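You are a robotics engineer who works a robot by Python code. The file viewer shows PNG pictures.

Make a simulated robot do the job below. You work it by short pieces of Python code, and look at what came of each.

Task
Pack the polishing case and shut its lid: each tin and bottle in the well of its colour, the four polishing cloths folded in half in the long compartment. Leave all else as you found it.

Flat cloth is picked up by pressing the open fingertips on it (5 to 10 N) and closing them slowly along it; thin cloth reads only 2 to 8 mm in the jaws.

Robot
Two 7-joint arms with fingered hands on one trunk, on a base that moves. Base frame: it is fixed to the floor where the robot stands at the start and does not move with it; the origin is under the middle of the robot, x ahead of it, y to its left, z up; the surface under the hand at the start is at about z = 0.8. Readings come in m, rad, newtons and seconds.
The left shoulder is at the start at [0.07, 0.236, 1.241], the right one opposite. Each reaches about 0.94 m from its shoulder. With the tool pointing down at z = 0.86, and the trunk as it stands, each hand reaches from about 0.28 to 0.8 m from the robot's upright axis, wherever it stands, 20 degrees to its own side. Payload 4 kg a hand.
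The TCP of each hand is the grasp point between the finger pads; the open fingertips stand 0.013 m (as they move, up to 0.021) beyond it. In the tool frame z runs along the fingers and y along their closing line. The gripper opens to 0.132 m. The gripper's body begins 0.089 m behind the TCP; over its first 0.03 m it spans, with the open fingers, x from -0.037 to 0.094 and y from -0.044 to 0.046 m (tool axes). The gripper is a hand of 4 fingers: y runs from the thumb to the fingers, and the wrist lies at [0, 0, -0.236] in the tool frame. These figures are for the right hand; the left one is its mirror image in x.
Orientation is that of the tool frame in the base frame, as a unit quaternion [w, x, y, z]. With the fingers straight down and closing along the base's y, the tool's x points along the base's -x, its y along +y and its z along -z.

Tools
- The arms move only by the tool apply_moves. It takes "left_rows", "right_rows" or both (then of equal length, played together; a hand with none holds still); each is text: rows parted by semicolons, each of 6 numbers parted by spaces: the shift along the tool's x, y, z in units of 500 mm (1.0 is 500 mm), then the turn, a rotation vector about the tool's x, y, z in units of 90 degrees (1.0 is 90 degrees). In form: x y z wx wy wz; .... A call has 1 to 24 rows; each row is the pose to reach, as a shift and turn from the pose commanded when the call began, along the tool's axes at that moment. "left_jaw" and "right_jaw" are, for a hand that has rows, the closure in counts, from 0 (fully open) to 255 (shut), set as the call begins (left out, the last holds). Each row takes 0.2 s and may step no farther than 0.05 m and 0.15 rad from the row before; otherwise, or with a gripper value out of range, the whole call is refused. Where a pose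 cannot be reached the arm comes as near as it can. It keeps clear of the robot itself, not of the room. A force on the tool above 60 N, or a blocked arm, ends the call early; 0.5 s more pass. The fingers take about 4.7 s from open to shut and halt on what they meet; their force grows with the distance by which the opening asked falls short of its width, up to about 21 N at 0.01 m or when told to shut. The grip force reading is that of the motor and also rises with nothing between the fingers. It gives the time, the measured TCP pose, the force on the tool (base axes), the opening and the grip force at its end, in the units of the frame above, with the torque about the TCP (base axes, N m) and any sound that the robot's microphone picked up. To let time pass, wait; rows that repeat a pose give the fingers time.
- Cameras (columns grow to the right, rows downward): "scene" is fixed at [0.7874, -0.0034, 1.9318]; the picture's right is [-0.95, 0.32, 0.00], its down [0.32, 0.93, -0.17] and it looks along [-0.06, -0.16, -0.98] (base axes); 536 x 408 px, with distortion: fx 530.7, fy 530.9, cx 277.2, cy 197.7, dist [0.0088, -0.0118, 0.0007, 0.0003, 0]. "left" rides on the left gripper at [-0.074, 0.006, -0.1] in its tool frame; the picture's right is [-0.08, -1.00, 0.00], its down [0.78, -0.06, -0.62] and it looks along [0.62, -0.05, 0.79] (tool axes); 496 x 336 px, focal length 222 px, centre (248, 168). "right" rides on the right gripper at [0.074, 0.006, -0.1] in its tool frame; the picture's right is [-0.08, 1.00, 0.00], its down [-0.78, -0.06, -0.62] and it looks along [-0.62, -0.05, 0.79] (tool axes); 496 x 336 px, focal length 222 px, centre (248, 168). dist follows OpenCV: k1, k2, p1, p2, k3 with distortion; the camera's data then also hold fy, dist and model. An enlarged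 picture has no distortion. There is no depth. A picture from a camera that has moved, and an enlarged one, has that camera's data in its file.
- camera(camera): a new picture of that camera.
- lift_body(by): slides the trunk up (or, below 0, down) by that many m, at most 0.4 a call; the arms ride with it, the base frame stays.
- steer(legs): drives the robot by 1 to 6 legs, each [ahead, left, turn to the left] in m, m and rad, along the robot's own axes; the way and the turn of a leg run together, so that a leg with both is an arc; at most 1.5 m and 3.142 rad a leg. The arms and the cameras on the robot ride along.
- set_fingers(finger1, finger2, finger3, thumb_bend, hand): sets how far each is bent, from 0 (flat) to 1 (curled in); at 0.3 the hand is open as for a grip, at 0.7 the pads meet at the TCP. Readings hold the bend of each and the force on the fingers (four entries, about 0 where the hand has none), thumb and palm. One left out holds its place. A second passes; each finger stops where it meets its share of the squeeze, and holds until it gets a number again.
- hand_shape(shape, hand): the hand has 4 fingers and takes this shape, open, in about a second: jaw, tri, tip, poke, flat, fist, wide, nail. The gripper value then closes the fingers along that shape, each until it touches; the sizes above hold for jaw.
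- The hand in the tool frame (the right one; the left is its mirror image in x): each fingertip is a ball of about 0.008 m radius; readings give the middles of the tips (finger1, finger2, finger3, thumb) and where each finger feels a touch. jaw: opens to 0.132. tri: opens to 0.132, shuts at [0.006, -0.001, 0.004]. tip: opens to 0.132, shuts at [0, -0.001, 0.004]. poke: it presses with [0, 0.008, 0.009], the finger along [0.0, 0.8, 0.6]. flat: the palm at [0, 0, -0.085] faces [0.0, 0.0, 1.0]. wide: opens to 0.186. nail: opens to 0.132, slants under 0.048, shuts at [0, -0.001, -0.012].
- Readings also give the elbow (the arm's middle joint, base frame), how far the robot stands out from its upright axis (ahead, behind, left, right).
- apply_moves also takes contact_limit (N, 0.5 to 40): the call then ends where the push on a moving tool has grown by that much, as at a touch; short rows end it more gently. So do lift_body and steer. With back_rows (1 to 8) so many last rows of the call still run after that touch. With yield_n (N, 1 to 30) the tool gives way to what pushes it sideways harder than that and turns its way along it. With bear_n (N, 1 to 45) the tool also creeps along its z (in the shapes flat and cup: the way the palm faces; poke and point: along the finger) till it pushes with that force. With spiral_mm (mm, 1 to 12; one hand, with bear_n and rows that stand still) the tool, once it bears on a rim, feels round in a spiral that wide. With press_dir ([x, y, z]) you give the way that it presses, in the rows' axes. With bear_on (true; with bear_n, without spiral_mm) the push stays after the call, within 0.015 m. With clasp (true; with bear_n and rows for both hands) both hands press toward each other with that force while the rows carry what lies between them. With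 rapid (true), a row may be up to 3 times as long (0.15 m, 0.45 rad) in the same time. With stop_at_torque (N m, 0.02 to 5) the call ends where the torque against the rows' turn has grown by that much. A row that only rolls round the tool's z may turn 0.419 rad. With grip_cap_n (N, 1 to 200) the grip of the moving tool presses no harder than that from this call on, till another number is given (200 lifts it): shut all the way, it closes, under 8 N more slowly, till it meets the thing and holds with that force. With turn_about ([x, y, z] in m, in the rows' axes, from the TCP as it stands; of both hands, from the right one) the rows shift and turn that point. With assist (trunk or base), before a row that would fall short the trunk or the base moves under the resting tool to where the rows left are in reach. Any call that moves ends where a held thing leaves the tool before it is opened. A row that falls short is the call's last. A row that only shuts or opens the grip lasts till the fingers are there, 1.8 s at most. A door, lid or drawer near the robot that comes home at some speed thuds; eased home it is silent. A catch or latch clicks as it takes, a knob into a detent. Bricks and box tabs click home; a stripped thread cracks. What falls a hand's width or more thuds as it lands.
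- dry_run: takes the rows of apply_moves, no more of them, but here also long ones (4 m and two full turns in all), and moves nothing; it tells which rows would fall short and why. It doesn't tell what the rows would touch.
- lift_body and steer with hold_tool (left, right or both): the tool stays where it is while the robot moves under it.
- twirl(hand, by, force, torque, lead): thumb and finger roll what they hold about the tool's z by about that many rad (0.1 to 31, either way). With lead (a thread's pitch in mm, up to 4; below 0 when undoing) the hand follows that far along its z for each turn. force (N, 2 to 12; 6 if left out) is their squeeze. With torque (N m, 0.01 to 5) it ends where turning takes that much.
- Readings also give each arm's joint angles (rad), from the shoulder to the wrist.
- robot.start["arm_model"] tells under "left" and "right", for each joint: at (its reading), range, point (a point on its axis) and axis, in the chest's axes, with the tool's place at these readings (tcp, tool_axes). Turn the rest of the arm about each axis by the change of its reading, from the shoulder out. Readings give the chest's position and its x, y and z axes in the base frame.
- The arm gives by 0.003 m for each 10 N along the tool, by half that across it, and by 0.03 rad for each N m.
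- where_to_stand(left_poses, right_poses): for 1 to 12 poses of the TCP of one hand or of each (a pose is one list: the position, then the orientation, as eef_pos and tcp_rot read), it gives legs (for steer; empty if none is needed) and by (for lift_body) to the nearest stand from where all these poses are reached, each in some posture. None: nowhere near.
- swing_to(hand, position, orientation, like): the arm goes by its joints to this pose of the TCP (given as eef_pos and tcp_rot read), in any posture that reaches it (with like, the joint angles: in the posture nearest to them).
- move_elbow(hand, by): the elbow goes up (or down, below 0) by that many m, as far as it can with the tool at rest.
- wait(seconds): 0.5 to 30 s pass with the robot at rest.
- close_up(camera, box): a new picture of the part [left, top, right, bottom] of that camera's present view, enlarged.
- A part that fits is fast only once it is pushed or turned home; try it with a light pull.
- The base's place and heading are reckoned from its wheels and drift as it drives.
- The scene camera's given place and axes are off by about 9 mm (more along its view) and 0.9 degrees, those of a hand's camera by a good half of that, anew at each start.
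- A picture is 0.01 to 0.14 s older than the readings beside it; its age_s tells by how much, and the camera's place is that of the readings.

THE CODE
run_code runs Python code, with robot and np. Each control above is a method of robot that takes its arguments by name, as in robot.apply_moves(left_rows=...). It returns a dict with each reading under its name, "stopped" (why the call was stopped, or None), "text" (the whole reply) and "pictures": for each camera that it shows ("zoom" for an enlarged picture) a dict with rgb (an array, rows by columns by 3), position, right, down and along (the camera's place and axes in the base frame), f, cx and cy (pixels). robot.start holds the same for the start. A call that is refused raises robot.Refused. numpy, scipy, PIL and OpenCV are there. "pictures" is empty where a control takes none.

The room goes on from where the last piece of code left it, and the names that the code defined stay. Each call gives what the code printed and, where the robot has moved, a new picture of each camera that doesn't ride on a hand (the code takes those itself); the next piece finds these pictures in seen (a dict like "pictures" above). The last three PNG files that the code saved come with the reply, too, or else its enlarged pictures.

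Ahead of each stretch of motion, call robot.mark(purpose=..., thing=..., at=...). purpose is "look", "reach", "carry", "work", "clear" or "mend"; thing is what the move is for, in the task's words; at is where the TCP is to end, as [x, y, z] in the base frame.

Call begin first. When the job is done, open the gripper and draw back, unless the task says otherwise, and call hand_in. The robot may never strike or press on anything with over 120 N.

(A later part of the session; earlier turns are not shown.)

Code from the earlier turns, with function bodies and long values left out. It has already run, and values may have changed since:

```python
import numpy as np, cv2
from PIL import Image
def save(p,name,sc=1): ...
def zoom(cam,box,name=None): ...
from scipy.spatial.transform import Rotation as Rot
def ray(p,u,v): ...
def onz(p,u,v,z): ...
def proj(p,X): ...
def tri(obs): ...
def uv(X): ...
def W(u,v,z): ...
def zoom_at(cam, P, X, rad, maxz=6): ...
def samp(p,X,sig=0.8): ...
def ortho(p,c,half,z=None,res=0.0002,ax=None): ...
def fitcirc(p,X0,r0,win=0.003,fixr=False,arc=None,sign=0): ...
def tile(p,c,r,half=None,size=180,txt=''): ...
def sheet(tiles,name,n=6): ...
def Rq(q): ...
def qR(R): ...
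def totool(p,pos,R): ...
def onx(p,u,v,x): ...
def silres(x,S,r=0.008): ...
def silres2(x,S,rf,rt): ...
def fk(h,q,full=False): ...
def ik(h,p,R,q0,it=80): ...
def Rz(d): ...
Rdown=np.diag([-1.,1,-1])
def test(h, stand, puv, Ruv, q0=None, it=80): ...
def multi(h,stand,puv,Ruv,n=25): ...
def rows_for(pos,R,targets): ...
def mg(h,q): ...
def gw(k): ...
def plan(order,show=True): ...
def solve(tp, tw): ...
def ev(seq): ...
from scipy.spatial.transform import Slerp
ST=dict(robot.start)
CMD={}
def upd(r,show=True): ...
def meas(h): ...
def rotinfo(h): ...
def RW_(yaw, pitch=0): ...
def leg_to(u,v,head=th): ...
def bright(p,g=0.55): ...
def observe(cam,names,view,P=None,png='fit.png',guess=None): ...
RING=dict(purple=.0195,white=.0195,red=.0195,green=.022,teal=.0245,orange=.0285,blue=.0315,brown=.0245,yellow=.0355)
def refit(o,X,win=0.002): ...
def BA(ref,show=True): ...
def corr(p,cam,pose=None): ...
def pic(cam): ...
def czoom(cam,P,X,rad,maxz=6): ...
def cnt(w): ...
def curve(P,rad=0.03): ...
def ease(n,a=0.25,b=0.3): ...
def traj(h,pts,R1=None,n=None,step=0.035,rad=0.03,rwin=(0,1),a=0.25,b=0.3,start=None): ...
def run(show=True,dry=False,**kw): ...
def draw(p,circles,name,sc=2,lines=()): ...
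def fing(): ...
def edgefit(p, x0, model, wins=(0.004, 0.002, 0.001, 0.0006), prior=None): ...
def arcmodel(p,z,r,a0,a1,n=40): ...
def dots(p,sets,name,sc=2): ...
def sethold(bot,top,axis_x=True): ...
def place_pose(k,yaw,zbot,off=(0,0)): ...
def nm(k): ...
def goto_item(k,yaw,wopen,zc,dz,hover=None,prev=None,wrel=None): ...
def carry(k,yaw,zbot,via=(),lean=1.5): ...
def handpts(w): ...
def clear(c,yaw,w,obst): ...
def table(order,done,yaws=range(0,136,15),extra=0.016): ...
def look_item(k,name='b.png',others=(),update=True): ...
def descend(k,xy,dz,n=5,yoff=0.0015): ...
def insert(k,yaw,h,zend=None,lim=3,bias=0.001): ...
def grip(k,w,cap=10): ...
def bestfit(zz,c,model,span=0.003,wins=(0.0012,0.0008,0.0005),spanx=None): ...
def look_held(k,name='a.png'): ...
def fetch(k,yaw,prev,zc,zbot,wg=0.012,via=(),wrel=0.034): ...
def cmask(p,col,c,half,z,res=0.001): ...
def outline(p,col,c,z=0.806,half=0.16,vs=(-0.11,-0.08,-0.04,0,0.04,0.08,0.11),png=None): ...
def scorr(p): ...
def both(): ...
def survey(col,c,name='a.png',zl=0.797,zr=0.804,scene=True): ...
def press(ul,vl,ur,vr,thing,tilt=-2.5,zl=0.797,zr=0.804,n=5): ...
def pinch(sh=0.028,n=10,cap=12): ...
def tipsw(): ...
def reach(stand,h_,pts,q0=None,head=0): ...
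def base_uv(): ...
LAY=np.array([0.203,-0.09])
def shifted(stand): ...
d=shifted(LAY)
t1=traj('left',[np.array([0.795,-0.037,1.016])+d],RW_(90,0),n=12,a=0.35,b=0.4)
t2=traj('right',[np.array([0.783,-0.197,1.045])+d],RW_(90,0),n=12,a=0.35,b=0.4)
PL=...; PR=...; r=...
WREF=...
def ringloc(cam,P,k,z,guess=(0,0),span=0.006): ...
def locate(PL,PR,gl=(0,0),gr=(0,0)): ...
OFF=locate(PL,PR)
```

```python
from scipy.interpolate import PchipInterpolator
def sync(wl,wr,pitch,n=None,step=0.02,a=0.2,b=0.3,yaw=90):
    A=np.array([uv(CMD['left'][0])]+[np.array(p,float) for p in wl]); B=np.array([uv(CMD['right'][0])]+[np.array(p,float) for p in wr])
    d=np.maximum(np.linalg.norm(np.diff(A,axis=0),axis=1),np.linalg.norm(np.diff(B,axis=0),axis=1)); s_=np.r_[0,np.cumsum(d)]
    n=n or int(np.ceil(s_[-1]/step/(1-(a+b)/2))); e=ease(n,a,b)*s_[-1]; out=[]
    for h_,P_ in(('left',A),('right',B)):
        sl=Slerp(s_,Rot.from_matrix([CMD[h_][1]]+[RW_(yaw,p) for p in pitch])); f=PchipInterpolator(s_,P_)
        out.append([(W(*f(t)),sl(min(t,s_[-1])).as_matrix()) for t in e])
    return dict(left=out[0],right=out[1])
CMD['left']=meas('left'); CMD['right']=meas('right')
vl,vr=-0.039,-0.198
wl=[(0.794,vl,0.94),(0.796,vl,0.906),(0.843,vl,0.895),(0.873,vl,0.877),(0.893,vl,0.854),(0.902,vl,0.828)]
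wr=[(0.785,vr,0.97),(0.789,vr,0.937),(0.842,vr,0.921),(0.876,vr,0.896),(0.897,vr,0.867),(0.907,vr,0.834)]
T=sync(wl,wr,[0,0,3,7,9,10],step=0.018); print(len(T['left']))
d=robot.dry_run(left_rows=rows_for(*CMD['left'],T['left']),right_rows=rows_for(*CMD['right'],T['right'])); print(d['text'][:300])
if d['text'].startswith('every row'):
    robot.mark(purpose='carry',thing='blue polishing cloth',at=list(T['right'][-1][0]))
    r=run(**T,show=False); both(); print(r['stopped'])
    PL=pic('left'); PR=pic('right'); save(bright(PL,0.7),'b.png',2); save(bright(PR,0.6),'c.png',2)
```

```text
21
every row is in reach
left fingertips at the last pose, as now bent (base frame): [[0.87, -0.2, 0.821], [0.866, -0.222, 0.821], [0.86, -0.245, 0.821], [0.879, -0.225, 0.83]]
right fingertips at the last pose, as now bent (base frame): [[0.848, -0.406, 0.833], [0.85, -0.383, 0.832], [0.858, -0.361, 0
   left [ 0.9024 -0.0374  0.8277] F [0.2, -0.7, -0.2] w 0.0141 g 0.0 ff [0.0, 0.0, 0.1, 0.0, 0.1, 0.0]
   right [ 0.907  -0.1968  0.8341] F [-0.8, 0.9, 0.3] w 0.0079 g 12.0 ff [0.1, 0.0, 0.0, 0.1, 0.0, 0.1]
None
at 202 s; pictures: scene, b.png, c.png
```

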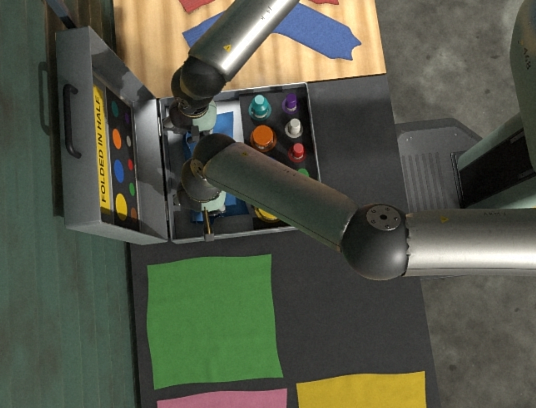

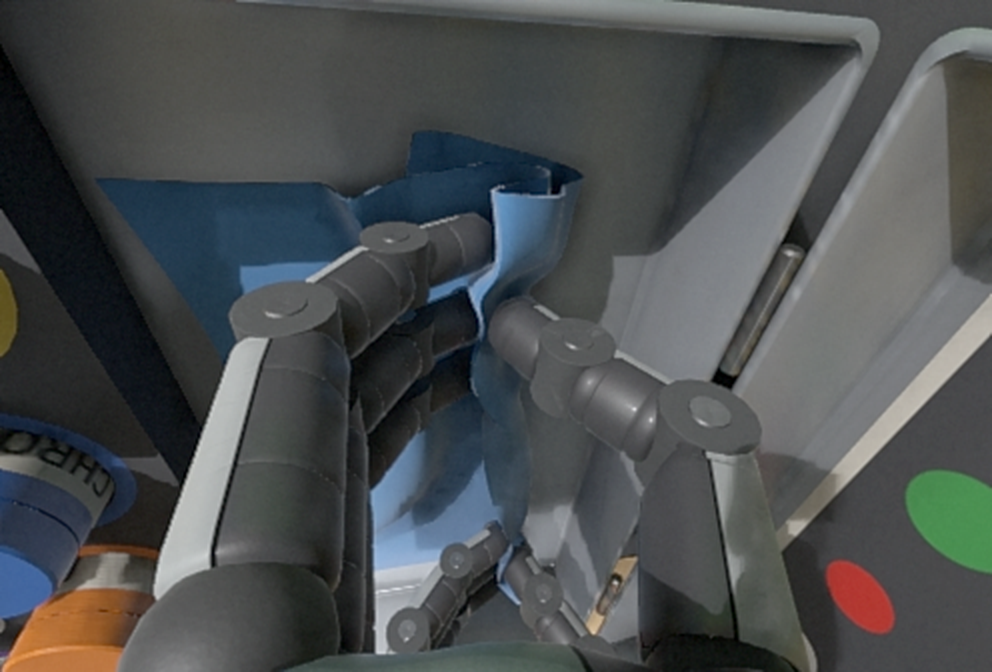

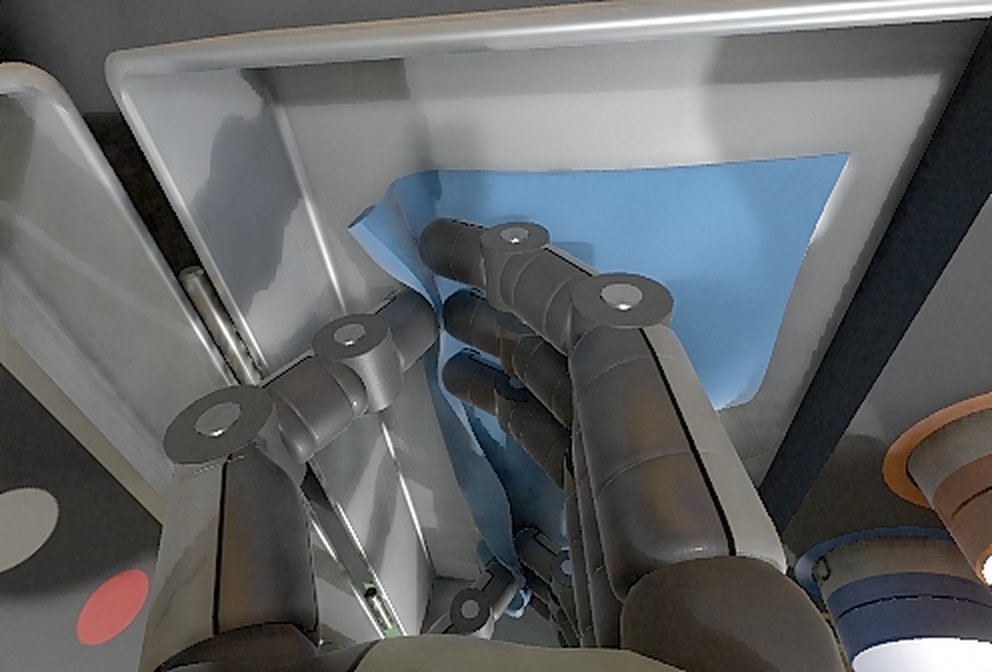

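```python
zz=corr(zoom('left',[150,50,310,150]),'left'); save(bright(zz,0.5),'a.png',2.5)
for n,(a,b,z) in dict(topcorner=(98,178,.805),wr=(325,184,.806),botcorner=(412,132,.803),foldbase=(583,178,.806),loop=(495,188,.845),loop2=(565,190,.845)).items(): print('L',n,uv(onz(PL,a/2,b/2,z)))
for n,(a,b,z) in dict(topcorner=(850,153,.811),hem=(755,395,.811),loop=(350,226,.845)).items(): print('R',n,uv(onz(PR,a/2,b/2,z)))
save(bright(zoom('scene',[150,90,290,245]),0.6),'b.png',2)
save(bright(zoom('right',[200,200,310,320]),0.45),'c.png',2)
```

```text
L topcorner [ 0.8039 -0.0035  0.805 ]
L wr [ 0.8563 -0.0041  0.806 ]
L botcorner [0.8795 0.0087 0.803 ]
L foldbase [ 0.9275 -0.0016  0.806 ]
L loop [0.894  0.0095 0.845 ]
L loop2 [0.9081 0.0092 0.845 ]
R topcorner [ 0.8141 -0.2356  0.811 ]
R hem [ 0.8141 -0.1533  0.811 ]
R loop [ 0.9306 -0.2315  0.845 ]
at 202 s; pictures: a.png, b.png, c.png
```

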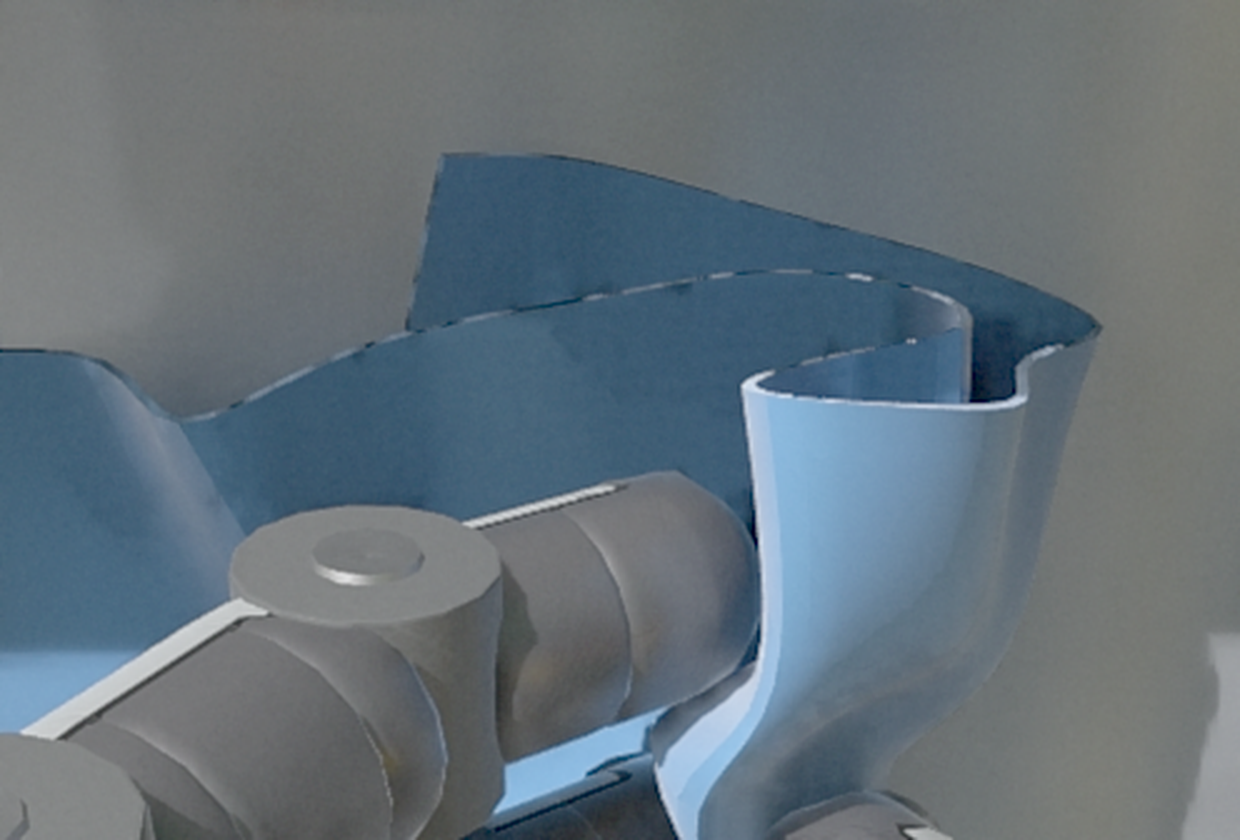

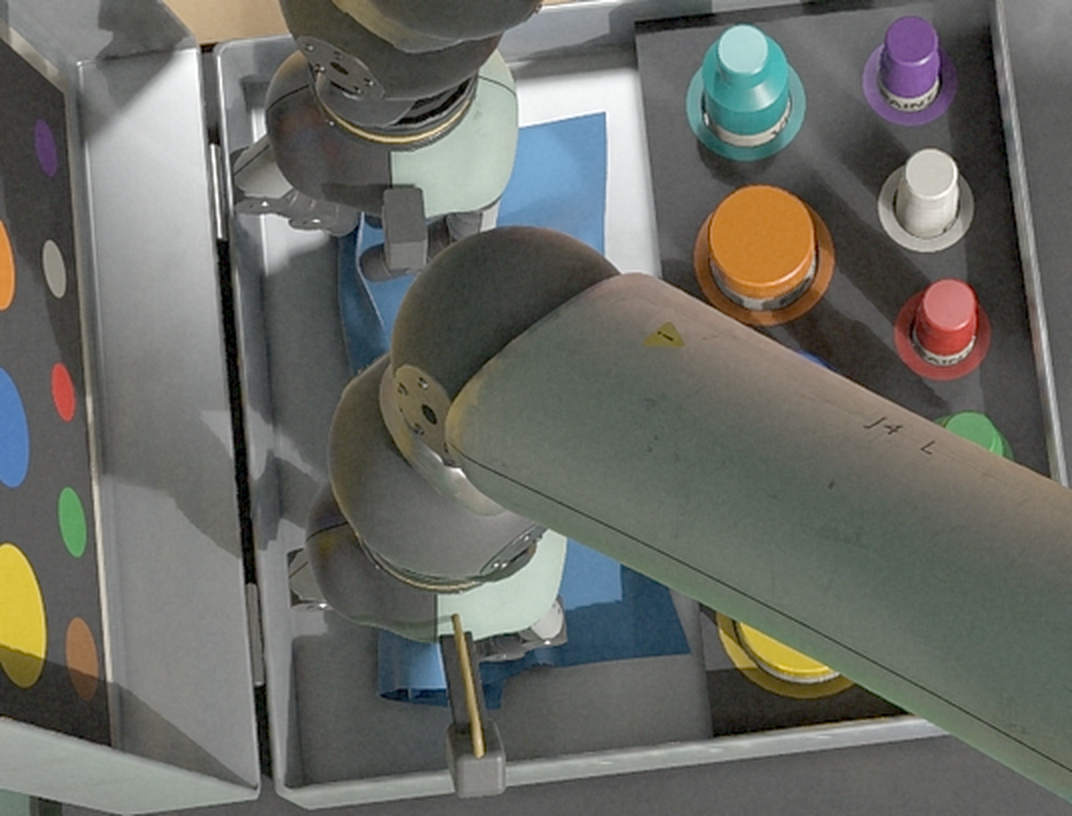

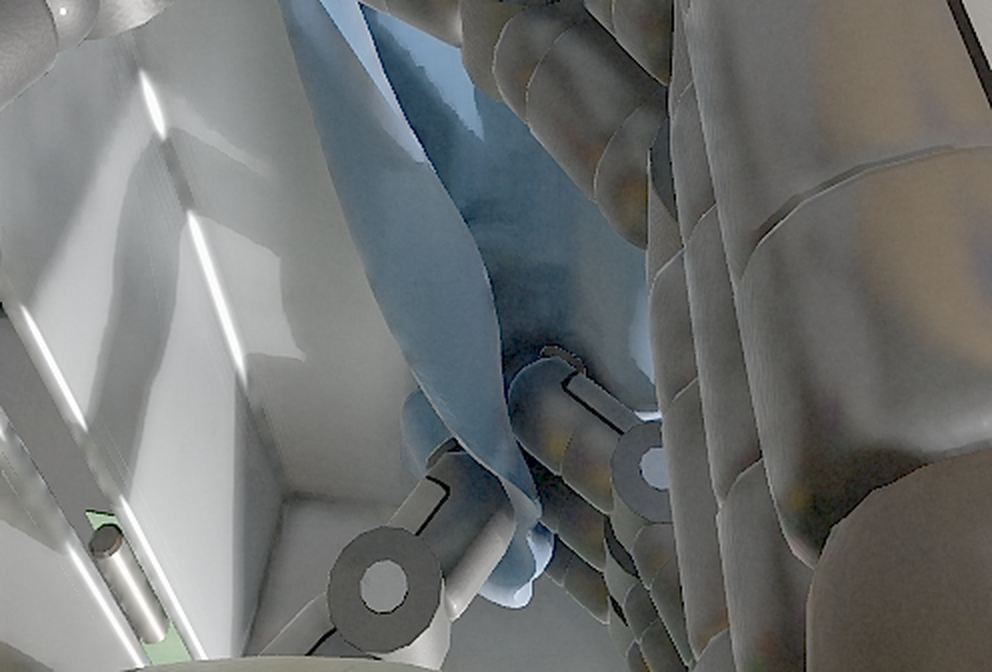

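```python
wl=[(0.915,vl,0.88),(0.945,vl,0.936)]; wr=[(0.912,vr,0.887),(0.930,vr,0.945)]
T=sync(wl,wr,[14,20],step=0.02); print(len(T['left']))
d=robot.dry_run(left_rows=rows_for(*CMD['left'],T['left']),right_rows=rows_for(*CMD['right'],T['right'])); print(d['text'][:100])
if d['text'].startswith('every row'):
    robot.mark(purpose='mend',thing='blue polishing cloth',at=list(T['right'][-1][0]))
    r=run(**T,show=False); both(); print(r['stopped']); tipsw()
    PL=pic('left'); PR=pic('right'); save(bright(PL,0.6),'b.png',2); save(bright(PR,0.6),'c.png',2)
    zS=scorr(zoom('scene',[140,90,280,245])); save(bright(zS,0.6),'a.png',2)
```

```text
8
every row is in reach
left fingertips at the last pose, as now bent (base frame): [[0.913, -0.209, 0
   left [ 0.9452 -0.0368  0.9355] F [0.2, 0.1, -0.1] w 0.0141 g 0.0 ff [0.0, 0.1, 0.1, 0.1, 0.0, 0.1]
   right [ 0.9308 -0.1978  0.9452] F [-0.8, 0.4, -0.2] w 0.0078 g 12.0 ff [0.0, 0.0, 0.1, 0.1, 0.0, 0.1]
None
left finger2 [ 0.9368 -0.0372  0.9276] thumb [ 0.9496 -0.0371  0.9377]
right finger2 [ 0.9357 -0.1978  0.9435] thumb [ 0.9517 -0.1979  0.9502]
at 205 s; pictures: scene, b.png, c.png, a.png
```

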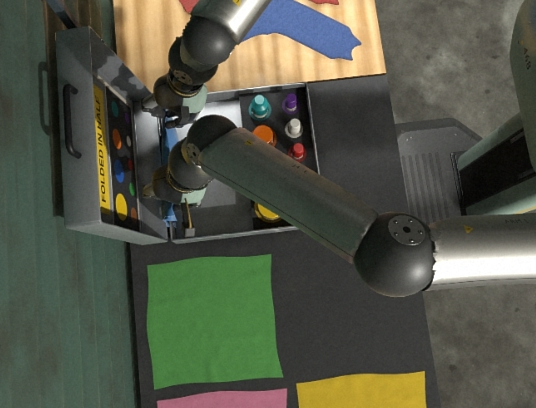

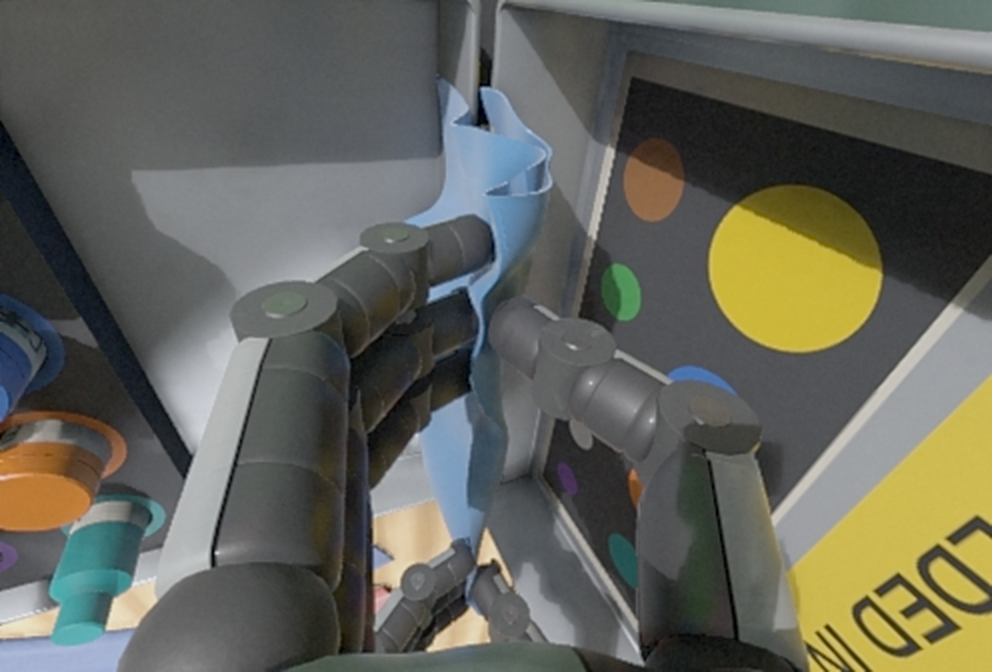

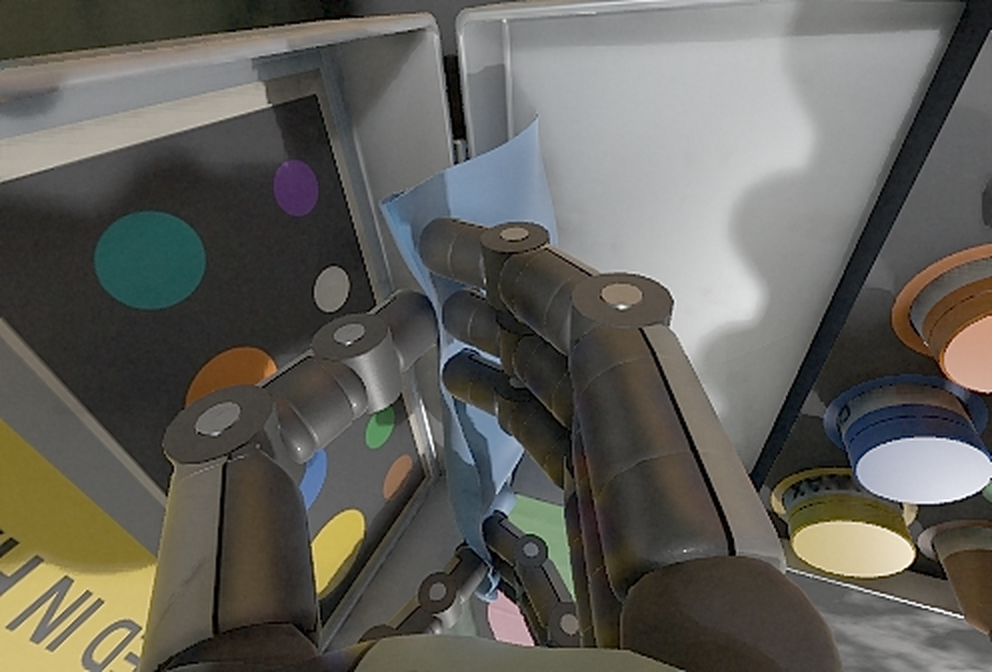

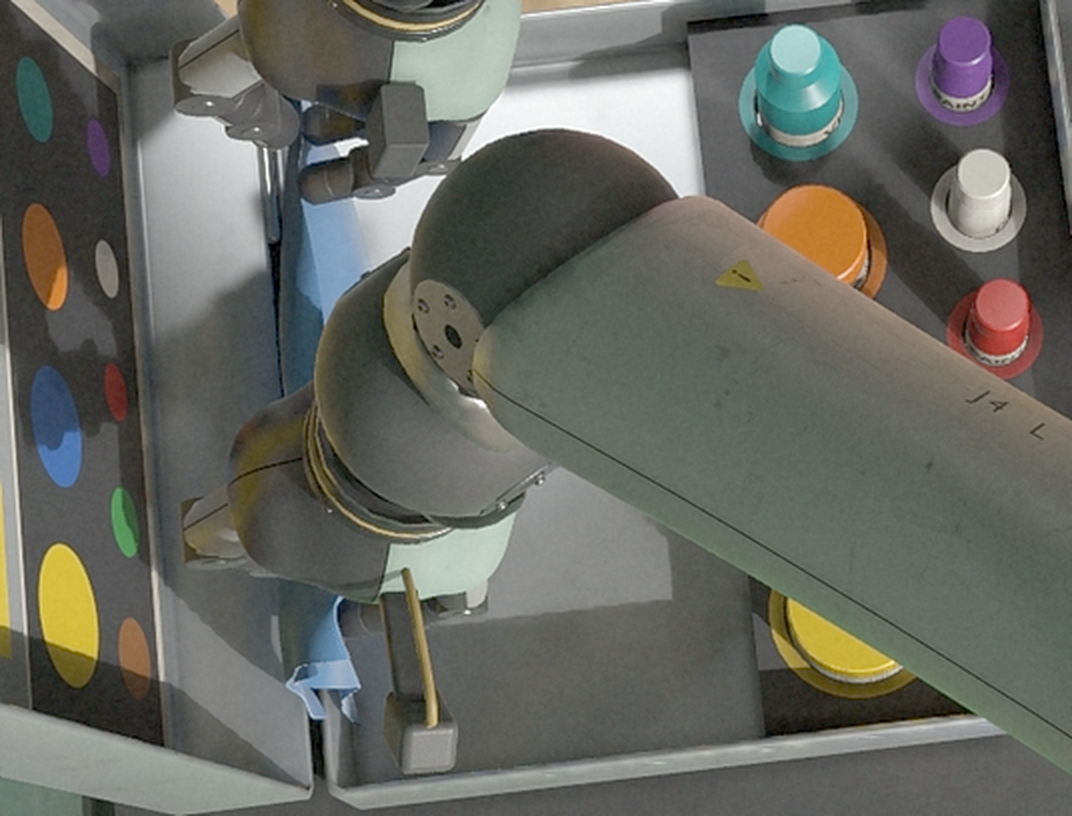

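```python
def lfix(p,d=(0.0025,0,0.007)):
    q=dict(p); q['position']=p['position']+W(*d); return q
zz=corr(zoom('left',[190,25,300,115]),'left'); save(bright(zz,0.6),'b.png',2)
z5=scorr(zoom('scene',[145,185,205,235])); save(bright(z5,0.5),'a.png',2)
for n,a_,b_ in[('near',(441,77),(356,723)),('far',(482,88),(313,720)),('loop',(487,193),(359,686))]:
    X,e=tri([(lfix(PL),a_[0]/2,a_[1]/2),(zS,b_[0]/2,b_[1]/2)]); print(n,uv(X),e)
zz2=corr(zoom('right',[180,40,300,130]),'right'); save(bright(zz2,0.6),'c.png',2)
print(uv(onz(PR,538/2,115/2,0.82)))
```

```text
near [0.9646 0.006  0.8095] [0.0006, 0.0006]
far [0.9781 0.0052 0.8283] [0.0003, 0.0003]
loop [0.9333 0.0133 0.9655] [0.0019, 0.0019]
[ 0.9453 -0.2266  0.82  ]
at 205 s; pictures: b.png, a.png, c.png
```

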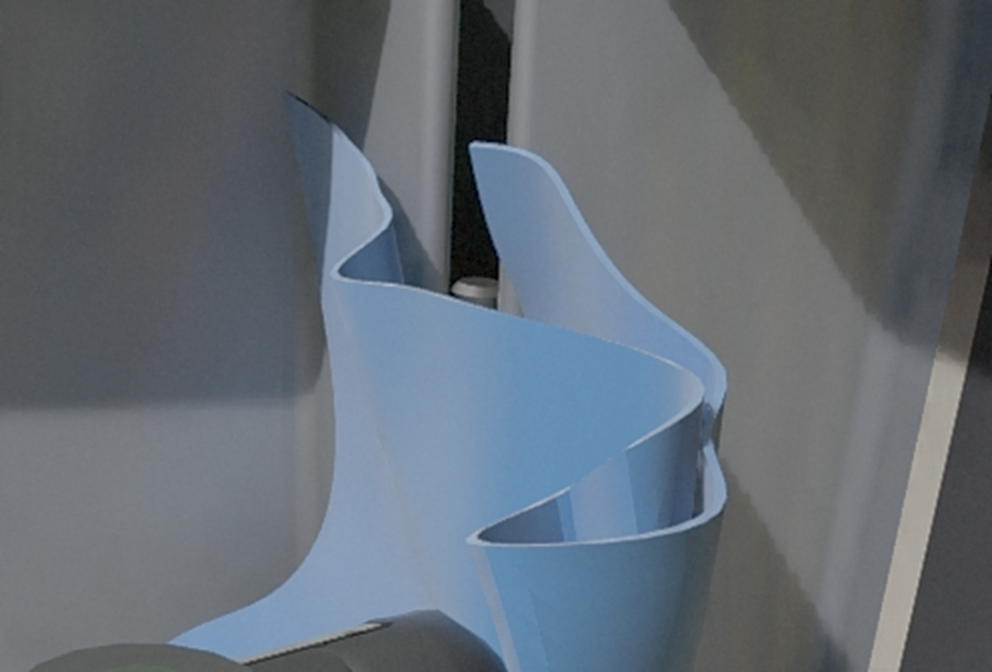

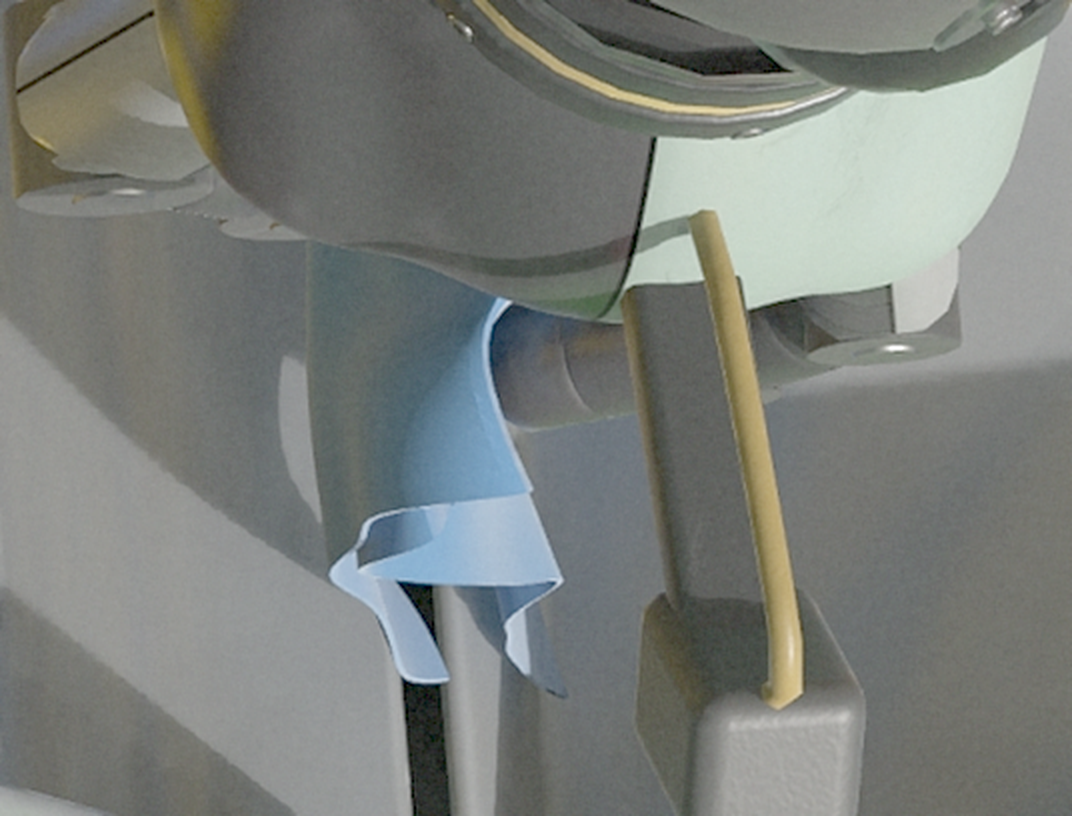

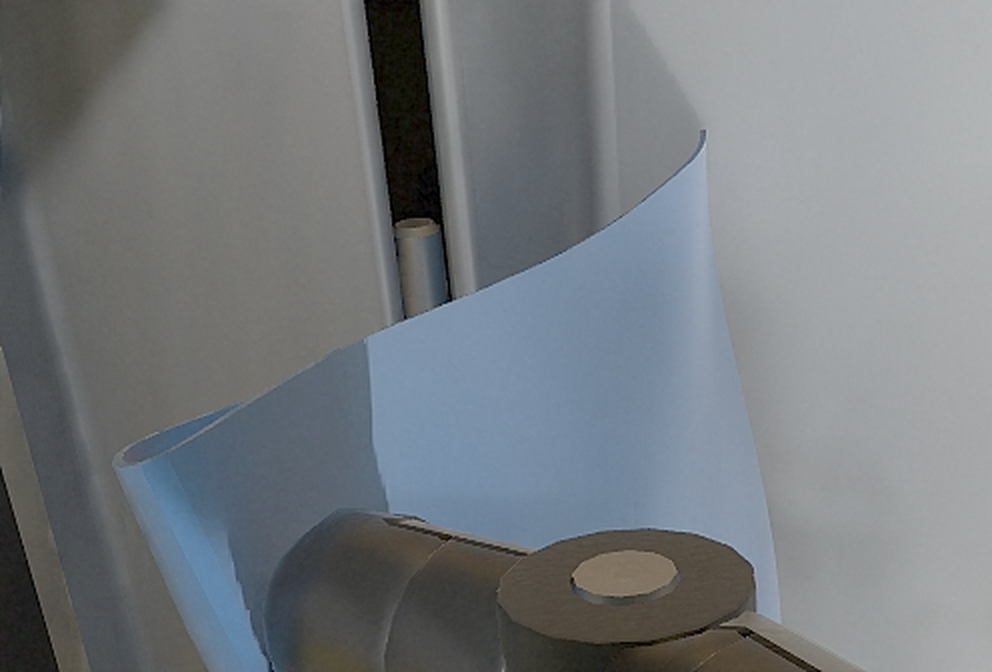

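```python
def sync(wl,wr,pitch,pitch_r=None,n=None,step=0.02,a=0.2,b=0.3,yaw=90):
    A=np.array([uv(CMD['left'][0])]+[np.array(p,float) for p in wl]); B=np.array([uv(CMD['right'][0])]+[np.array(p,float) for p in wr])
    d=np.maximum(np.linalg.norm(np.diff(A,axis=0),axis=1),np.linalg.norm(np.diff(B,axis=0),axis=1)); s_=np.r_[0,np.cumsum(d)]
    n=n or int(np.ceil(s_[-1]/step/(1-(a+b)/2))); e=ease(n,a,b)*s_[-1]; out=[]
    for h_,P_,pt in(('left',A,pitch),('right',B,pitch_r or pitch)):
        sl=Slerp(s_,Rot.from_matrix([CMD[h_][1]]+[RW_(yaw,p) for p in pt])); f=PchipInterpolator(s_,P_)
        out.append([(W(*f(t)),sl(min(t,s_[-1])).as_matrix()) for t in e])
    return dict(left=out[0],right=out[1])
def safe(T,**kw):
    d=robot.dry_run(**{h_+'_rows':rows_for(*CMD[h_],t) for h_,t in T.items()})
    assert d['text'].startswith('every row'),d['text'][:400]
    r=run(**T,show=False,**kw); both(); print(r['stopped'],r['clock']); return r
def views(g=0.6):
    global PL,PR,zS
    PL=pic('left'); PR=pic('right'); save(bright(PL,g),'b.png',2); save(bright(PR,g),'c.png',2)
    zS=scorr(zoom('scene',[140,90,280,245])); save(bright(zS,g),'a.png',2)
wl=[(0.957,vl,0.924),(0.949,vl,0.894),(0.917,vl,0.877),(0.890,vl,0.855),(0.877,vl,0.835)]
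wr=[(0.944,vr,0.934),(0.930,vr,0.911),(0.892,vr,0.892),(0.860,vr,0.866),(0.842,vr,0.845)]
T=sync(wl,wr,[20,19,14,9,6],[20,18,12,5,0],step=0.012); print(len(T['left']))
robot.mark(purpose='carry',thing='blue polishing cloth',at=list(T['right'][-1][0]))
safe(T); views()
```

```text
18
   left [ 0.8771 -0.0377  0.8346] F [-0.1, -0.6, -0.2] w 0.0141 g 0.1 ff [0.0, 0.0, 0.0, 0.0, 0.0, 0.1]
   right [ 0.8416 -0.1979  0.8454] F [-0.5, 1.1, -0.1] w 0.0078 g 11.4 ff [0.1, 0.0, 0.1, 0.0, 0.0, 0.1]
None 208.6
at 209 s; pictures: scene, b.png, c.png, a.png
```

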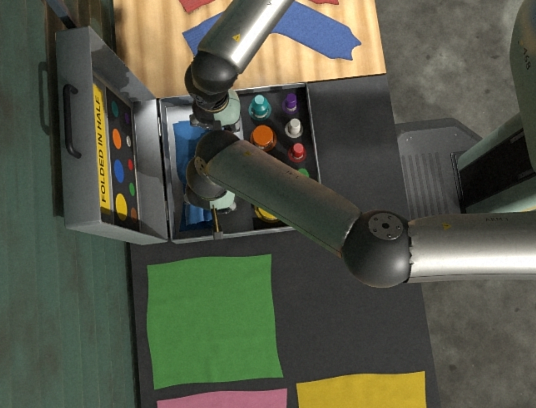

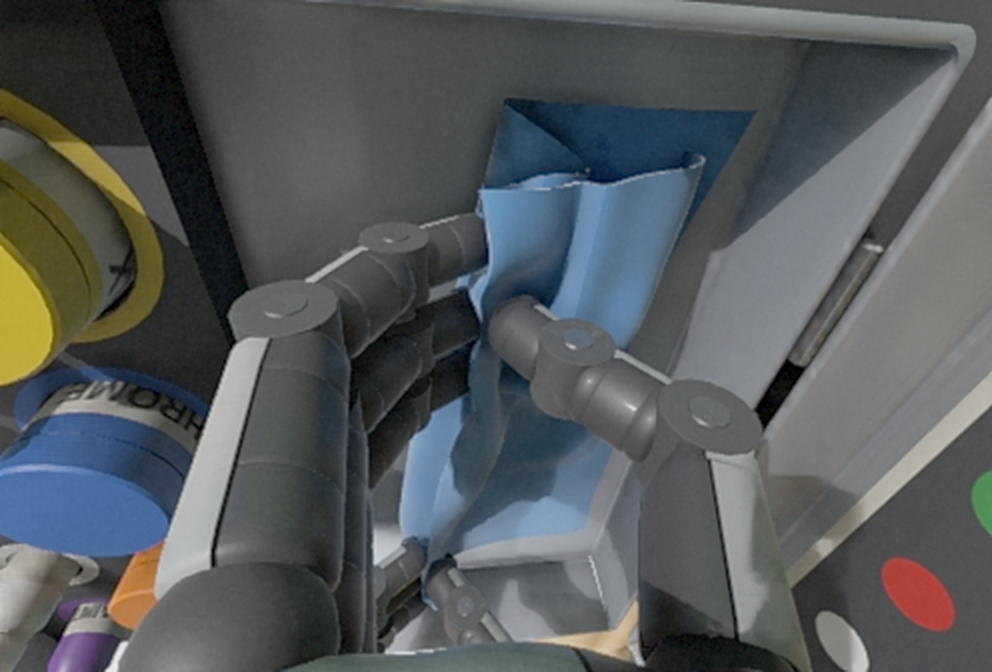

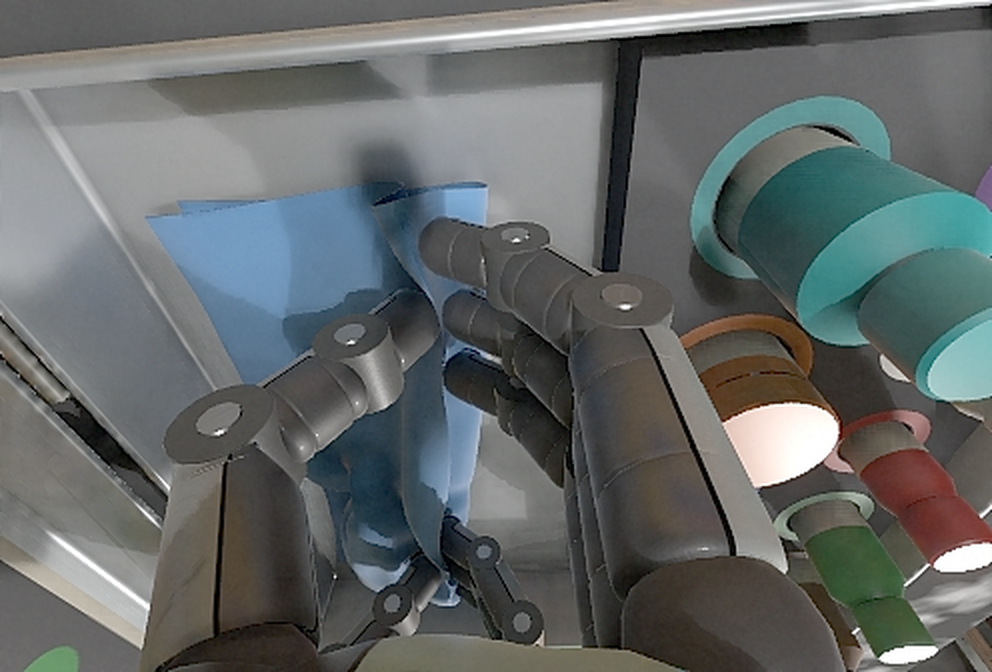

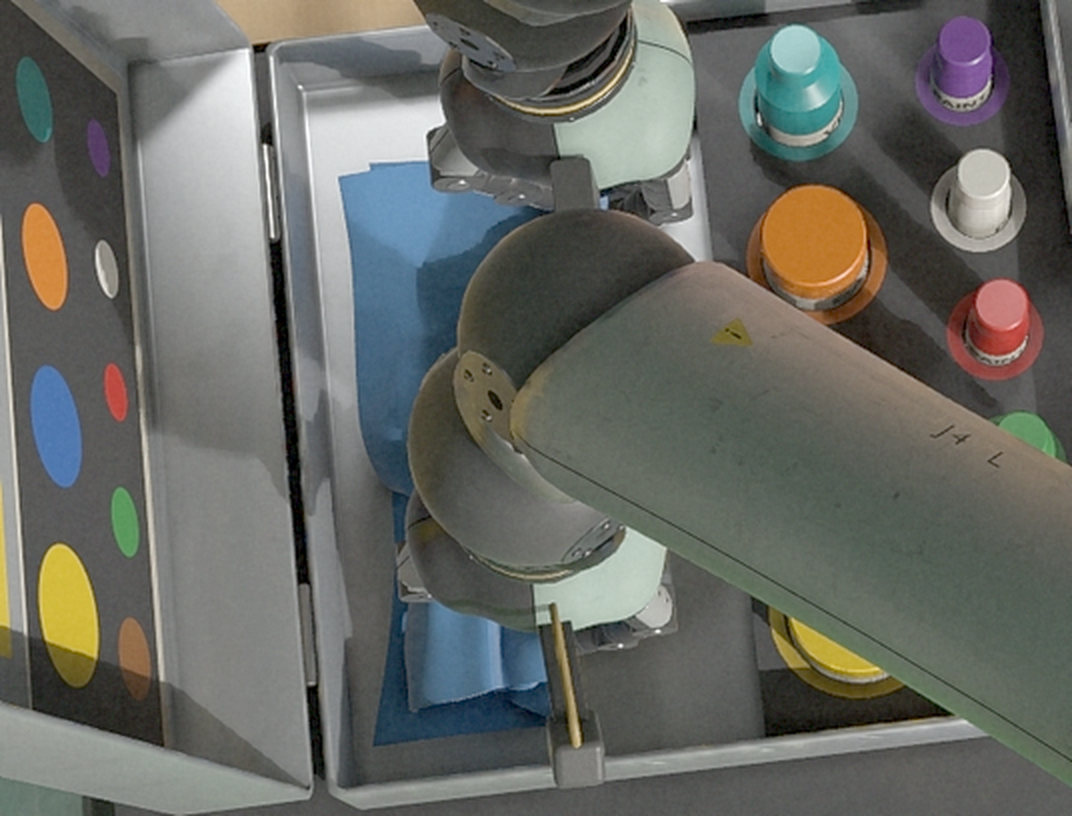

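```python
zz=corr(zoom('left',[225,35,395,150]),'left'); save(bright(zz,0.55),'a.png',2.5)
z5=scorr(zoom('scene',[170,175,240,240])); save(bright(z5,0.5),'b.png',2)
for n,(a,b,z) in dict(botcorner=(756,112,.803),botfold=(505,100,.805),topcurl=(703,160,.812),tuck=(683,155,0.806),loop=(483,190,.86)).items(): print('L',n,uv(onz(PL,a/2,b/2,z)))
for n,(a,b,z) in dict(topcorner=(146,217,.812),botcorner=(178,201,.811),fold=(487,184,.82),loop=(373,204,.855)).items(): print('R',n,uv(onz(PR,a/2,b/2,z)))
```

```text
L botcorner [0.9522 0.0164 0.803 ]
L botfold [0.8773 0.0161 0.805 ]
L topcurl [0.9353 0.0047 0.812 ]
L tuck [0.9321 0.0043 0.806 ]
L loop [0.8667 0.0115 0.86  ]
R topcorner [ 0.9493 -0.2235  0.812 ]
R botcorner [ 0.9367 -0.2277  0.811 ]
R fold [ 0.8358 -0.2291  0.82  ]
R loop [ 0.8595 -0.2383  0.855 ]
at 209 s; pictures: a.png, b.png
```

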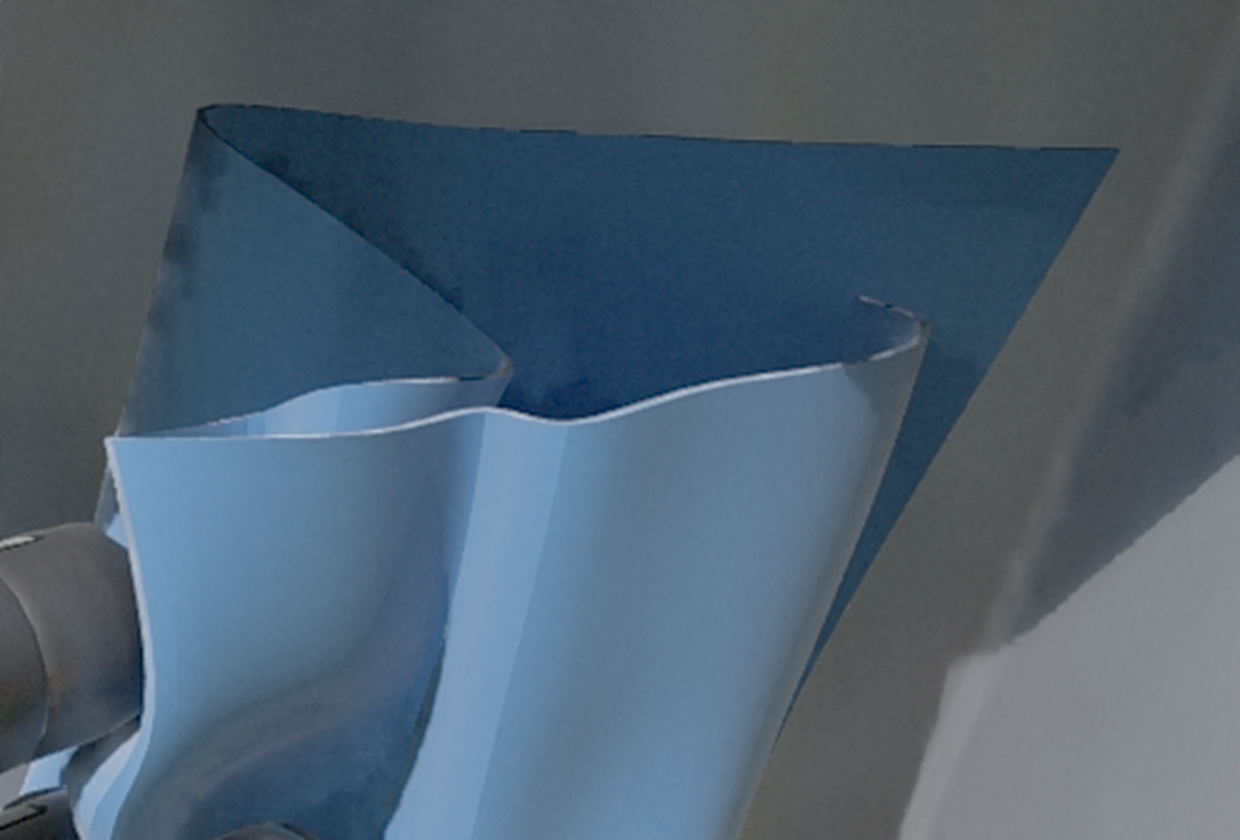

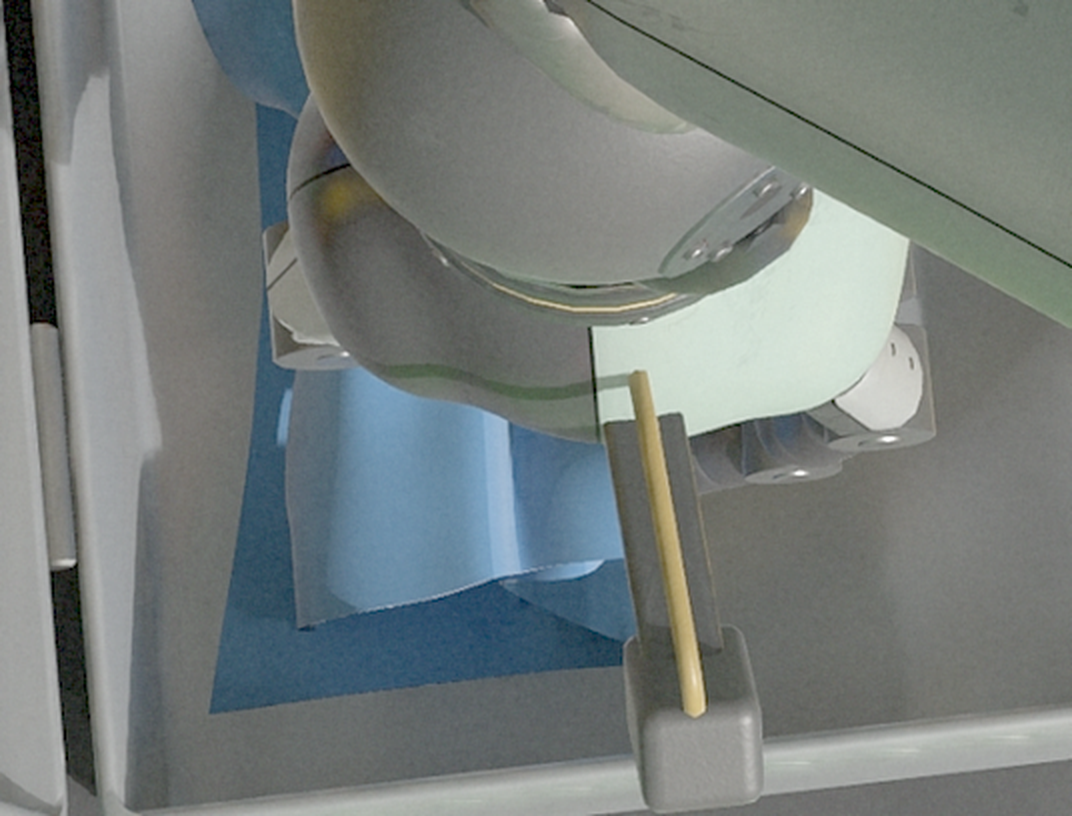

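```python
robot.mark(purpose='clear',thing='blue polishing cloth',at=list(W(0.84,vr,0.95)))
r=run(left=[CMD['left']]*2,right=[CMD['right']]*2,left_jaw=cnt(0.017),right_jaw=cnt(0.015),show=False); both()
wl=[(0.862,vl,0.836),(0.847,vl,0.846),(0.843,vl,0.88),(0.85,vl,0.945)]
wr=[(0.840,vr,0.852),(0.830,vr,0.870),(0.826,vr,0.895),(0.84,vr,0.952)]
T=sync(wl,wr,[4,2,0,0],[0,0,0,0],step=0.018,a=0.35,b=0.25)
safe(T); views()
```

```text
left [ 0.8773 -0.0373  0.8348] F [0.3, 0.1, -0.2] w 0.0176 g 0.0 ff [0.0, 0.1, 0.0, 0.1, 0.0, 0.0]
   right [ 0.8421 -0.198   0.8453] F [-0.8, 0.2, 0.2] w 0.0158 g 0.1 ff [0.0, 0.0, 0.0, 0.0, 0.1, 0.0]
   left [ 0.8503 -0.0375  0.9448] F [0.0, 0.4, -0.4] w 0.0176 g 0.1 ff [0.0, 0.1, 0.0, 0.1, 0.0, 0.0]
   right [ 0.84   -0.1978  0.9524] F [-0.7, 0.2, 0.0] w 0.0159 g 0.1 ff [0.0, 0.0, 0.1, 0.0, 0.0, 0.0]
None 212.2
at 212 s; pictures: scene, b.png, c.png, a.png
```

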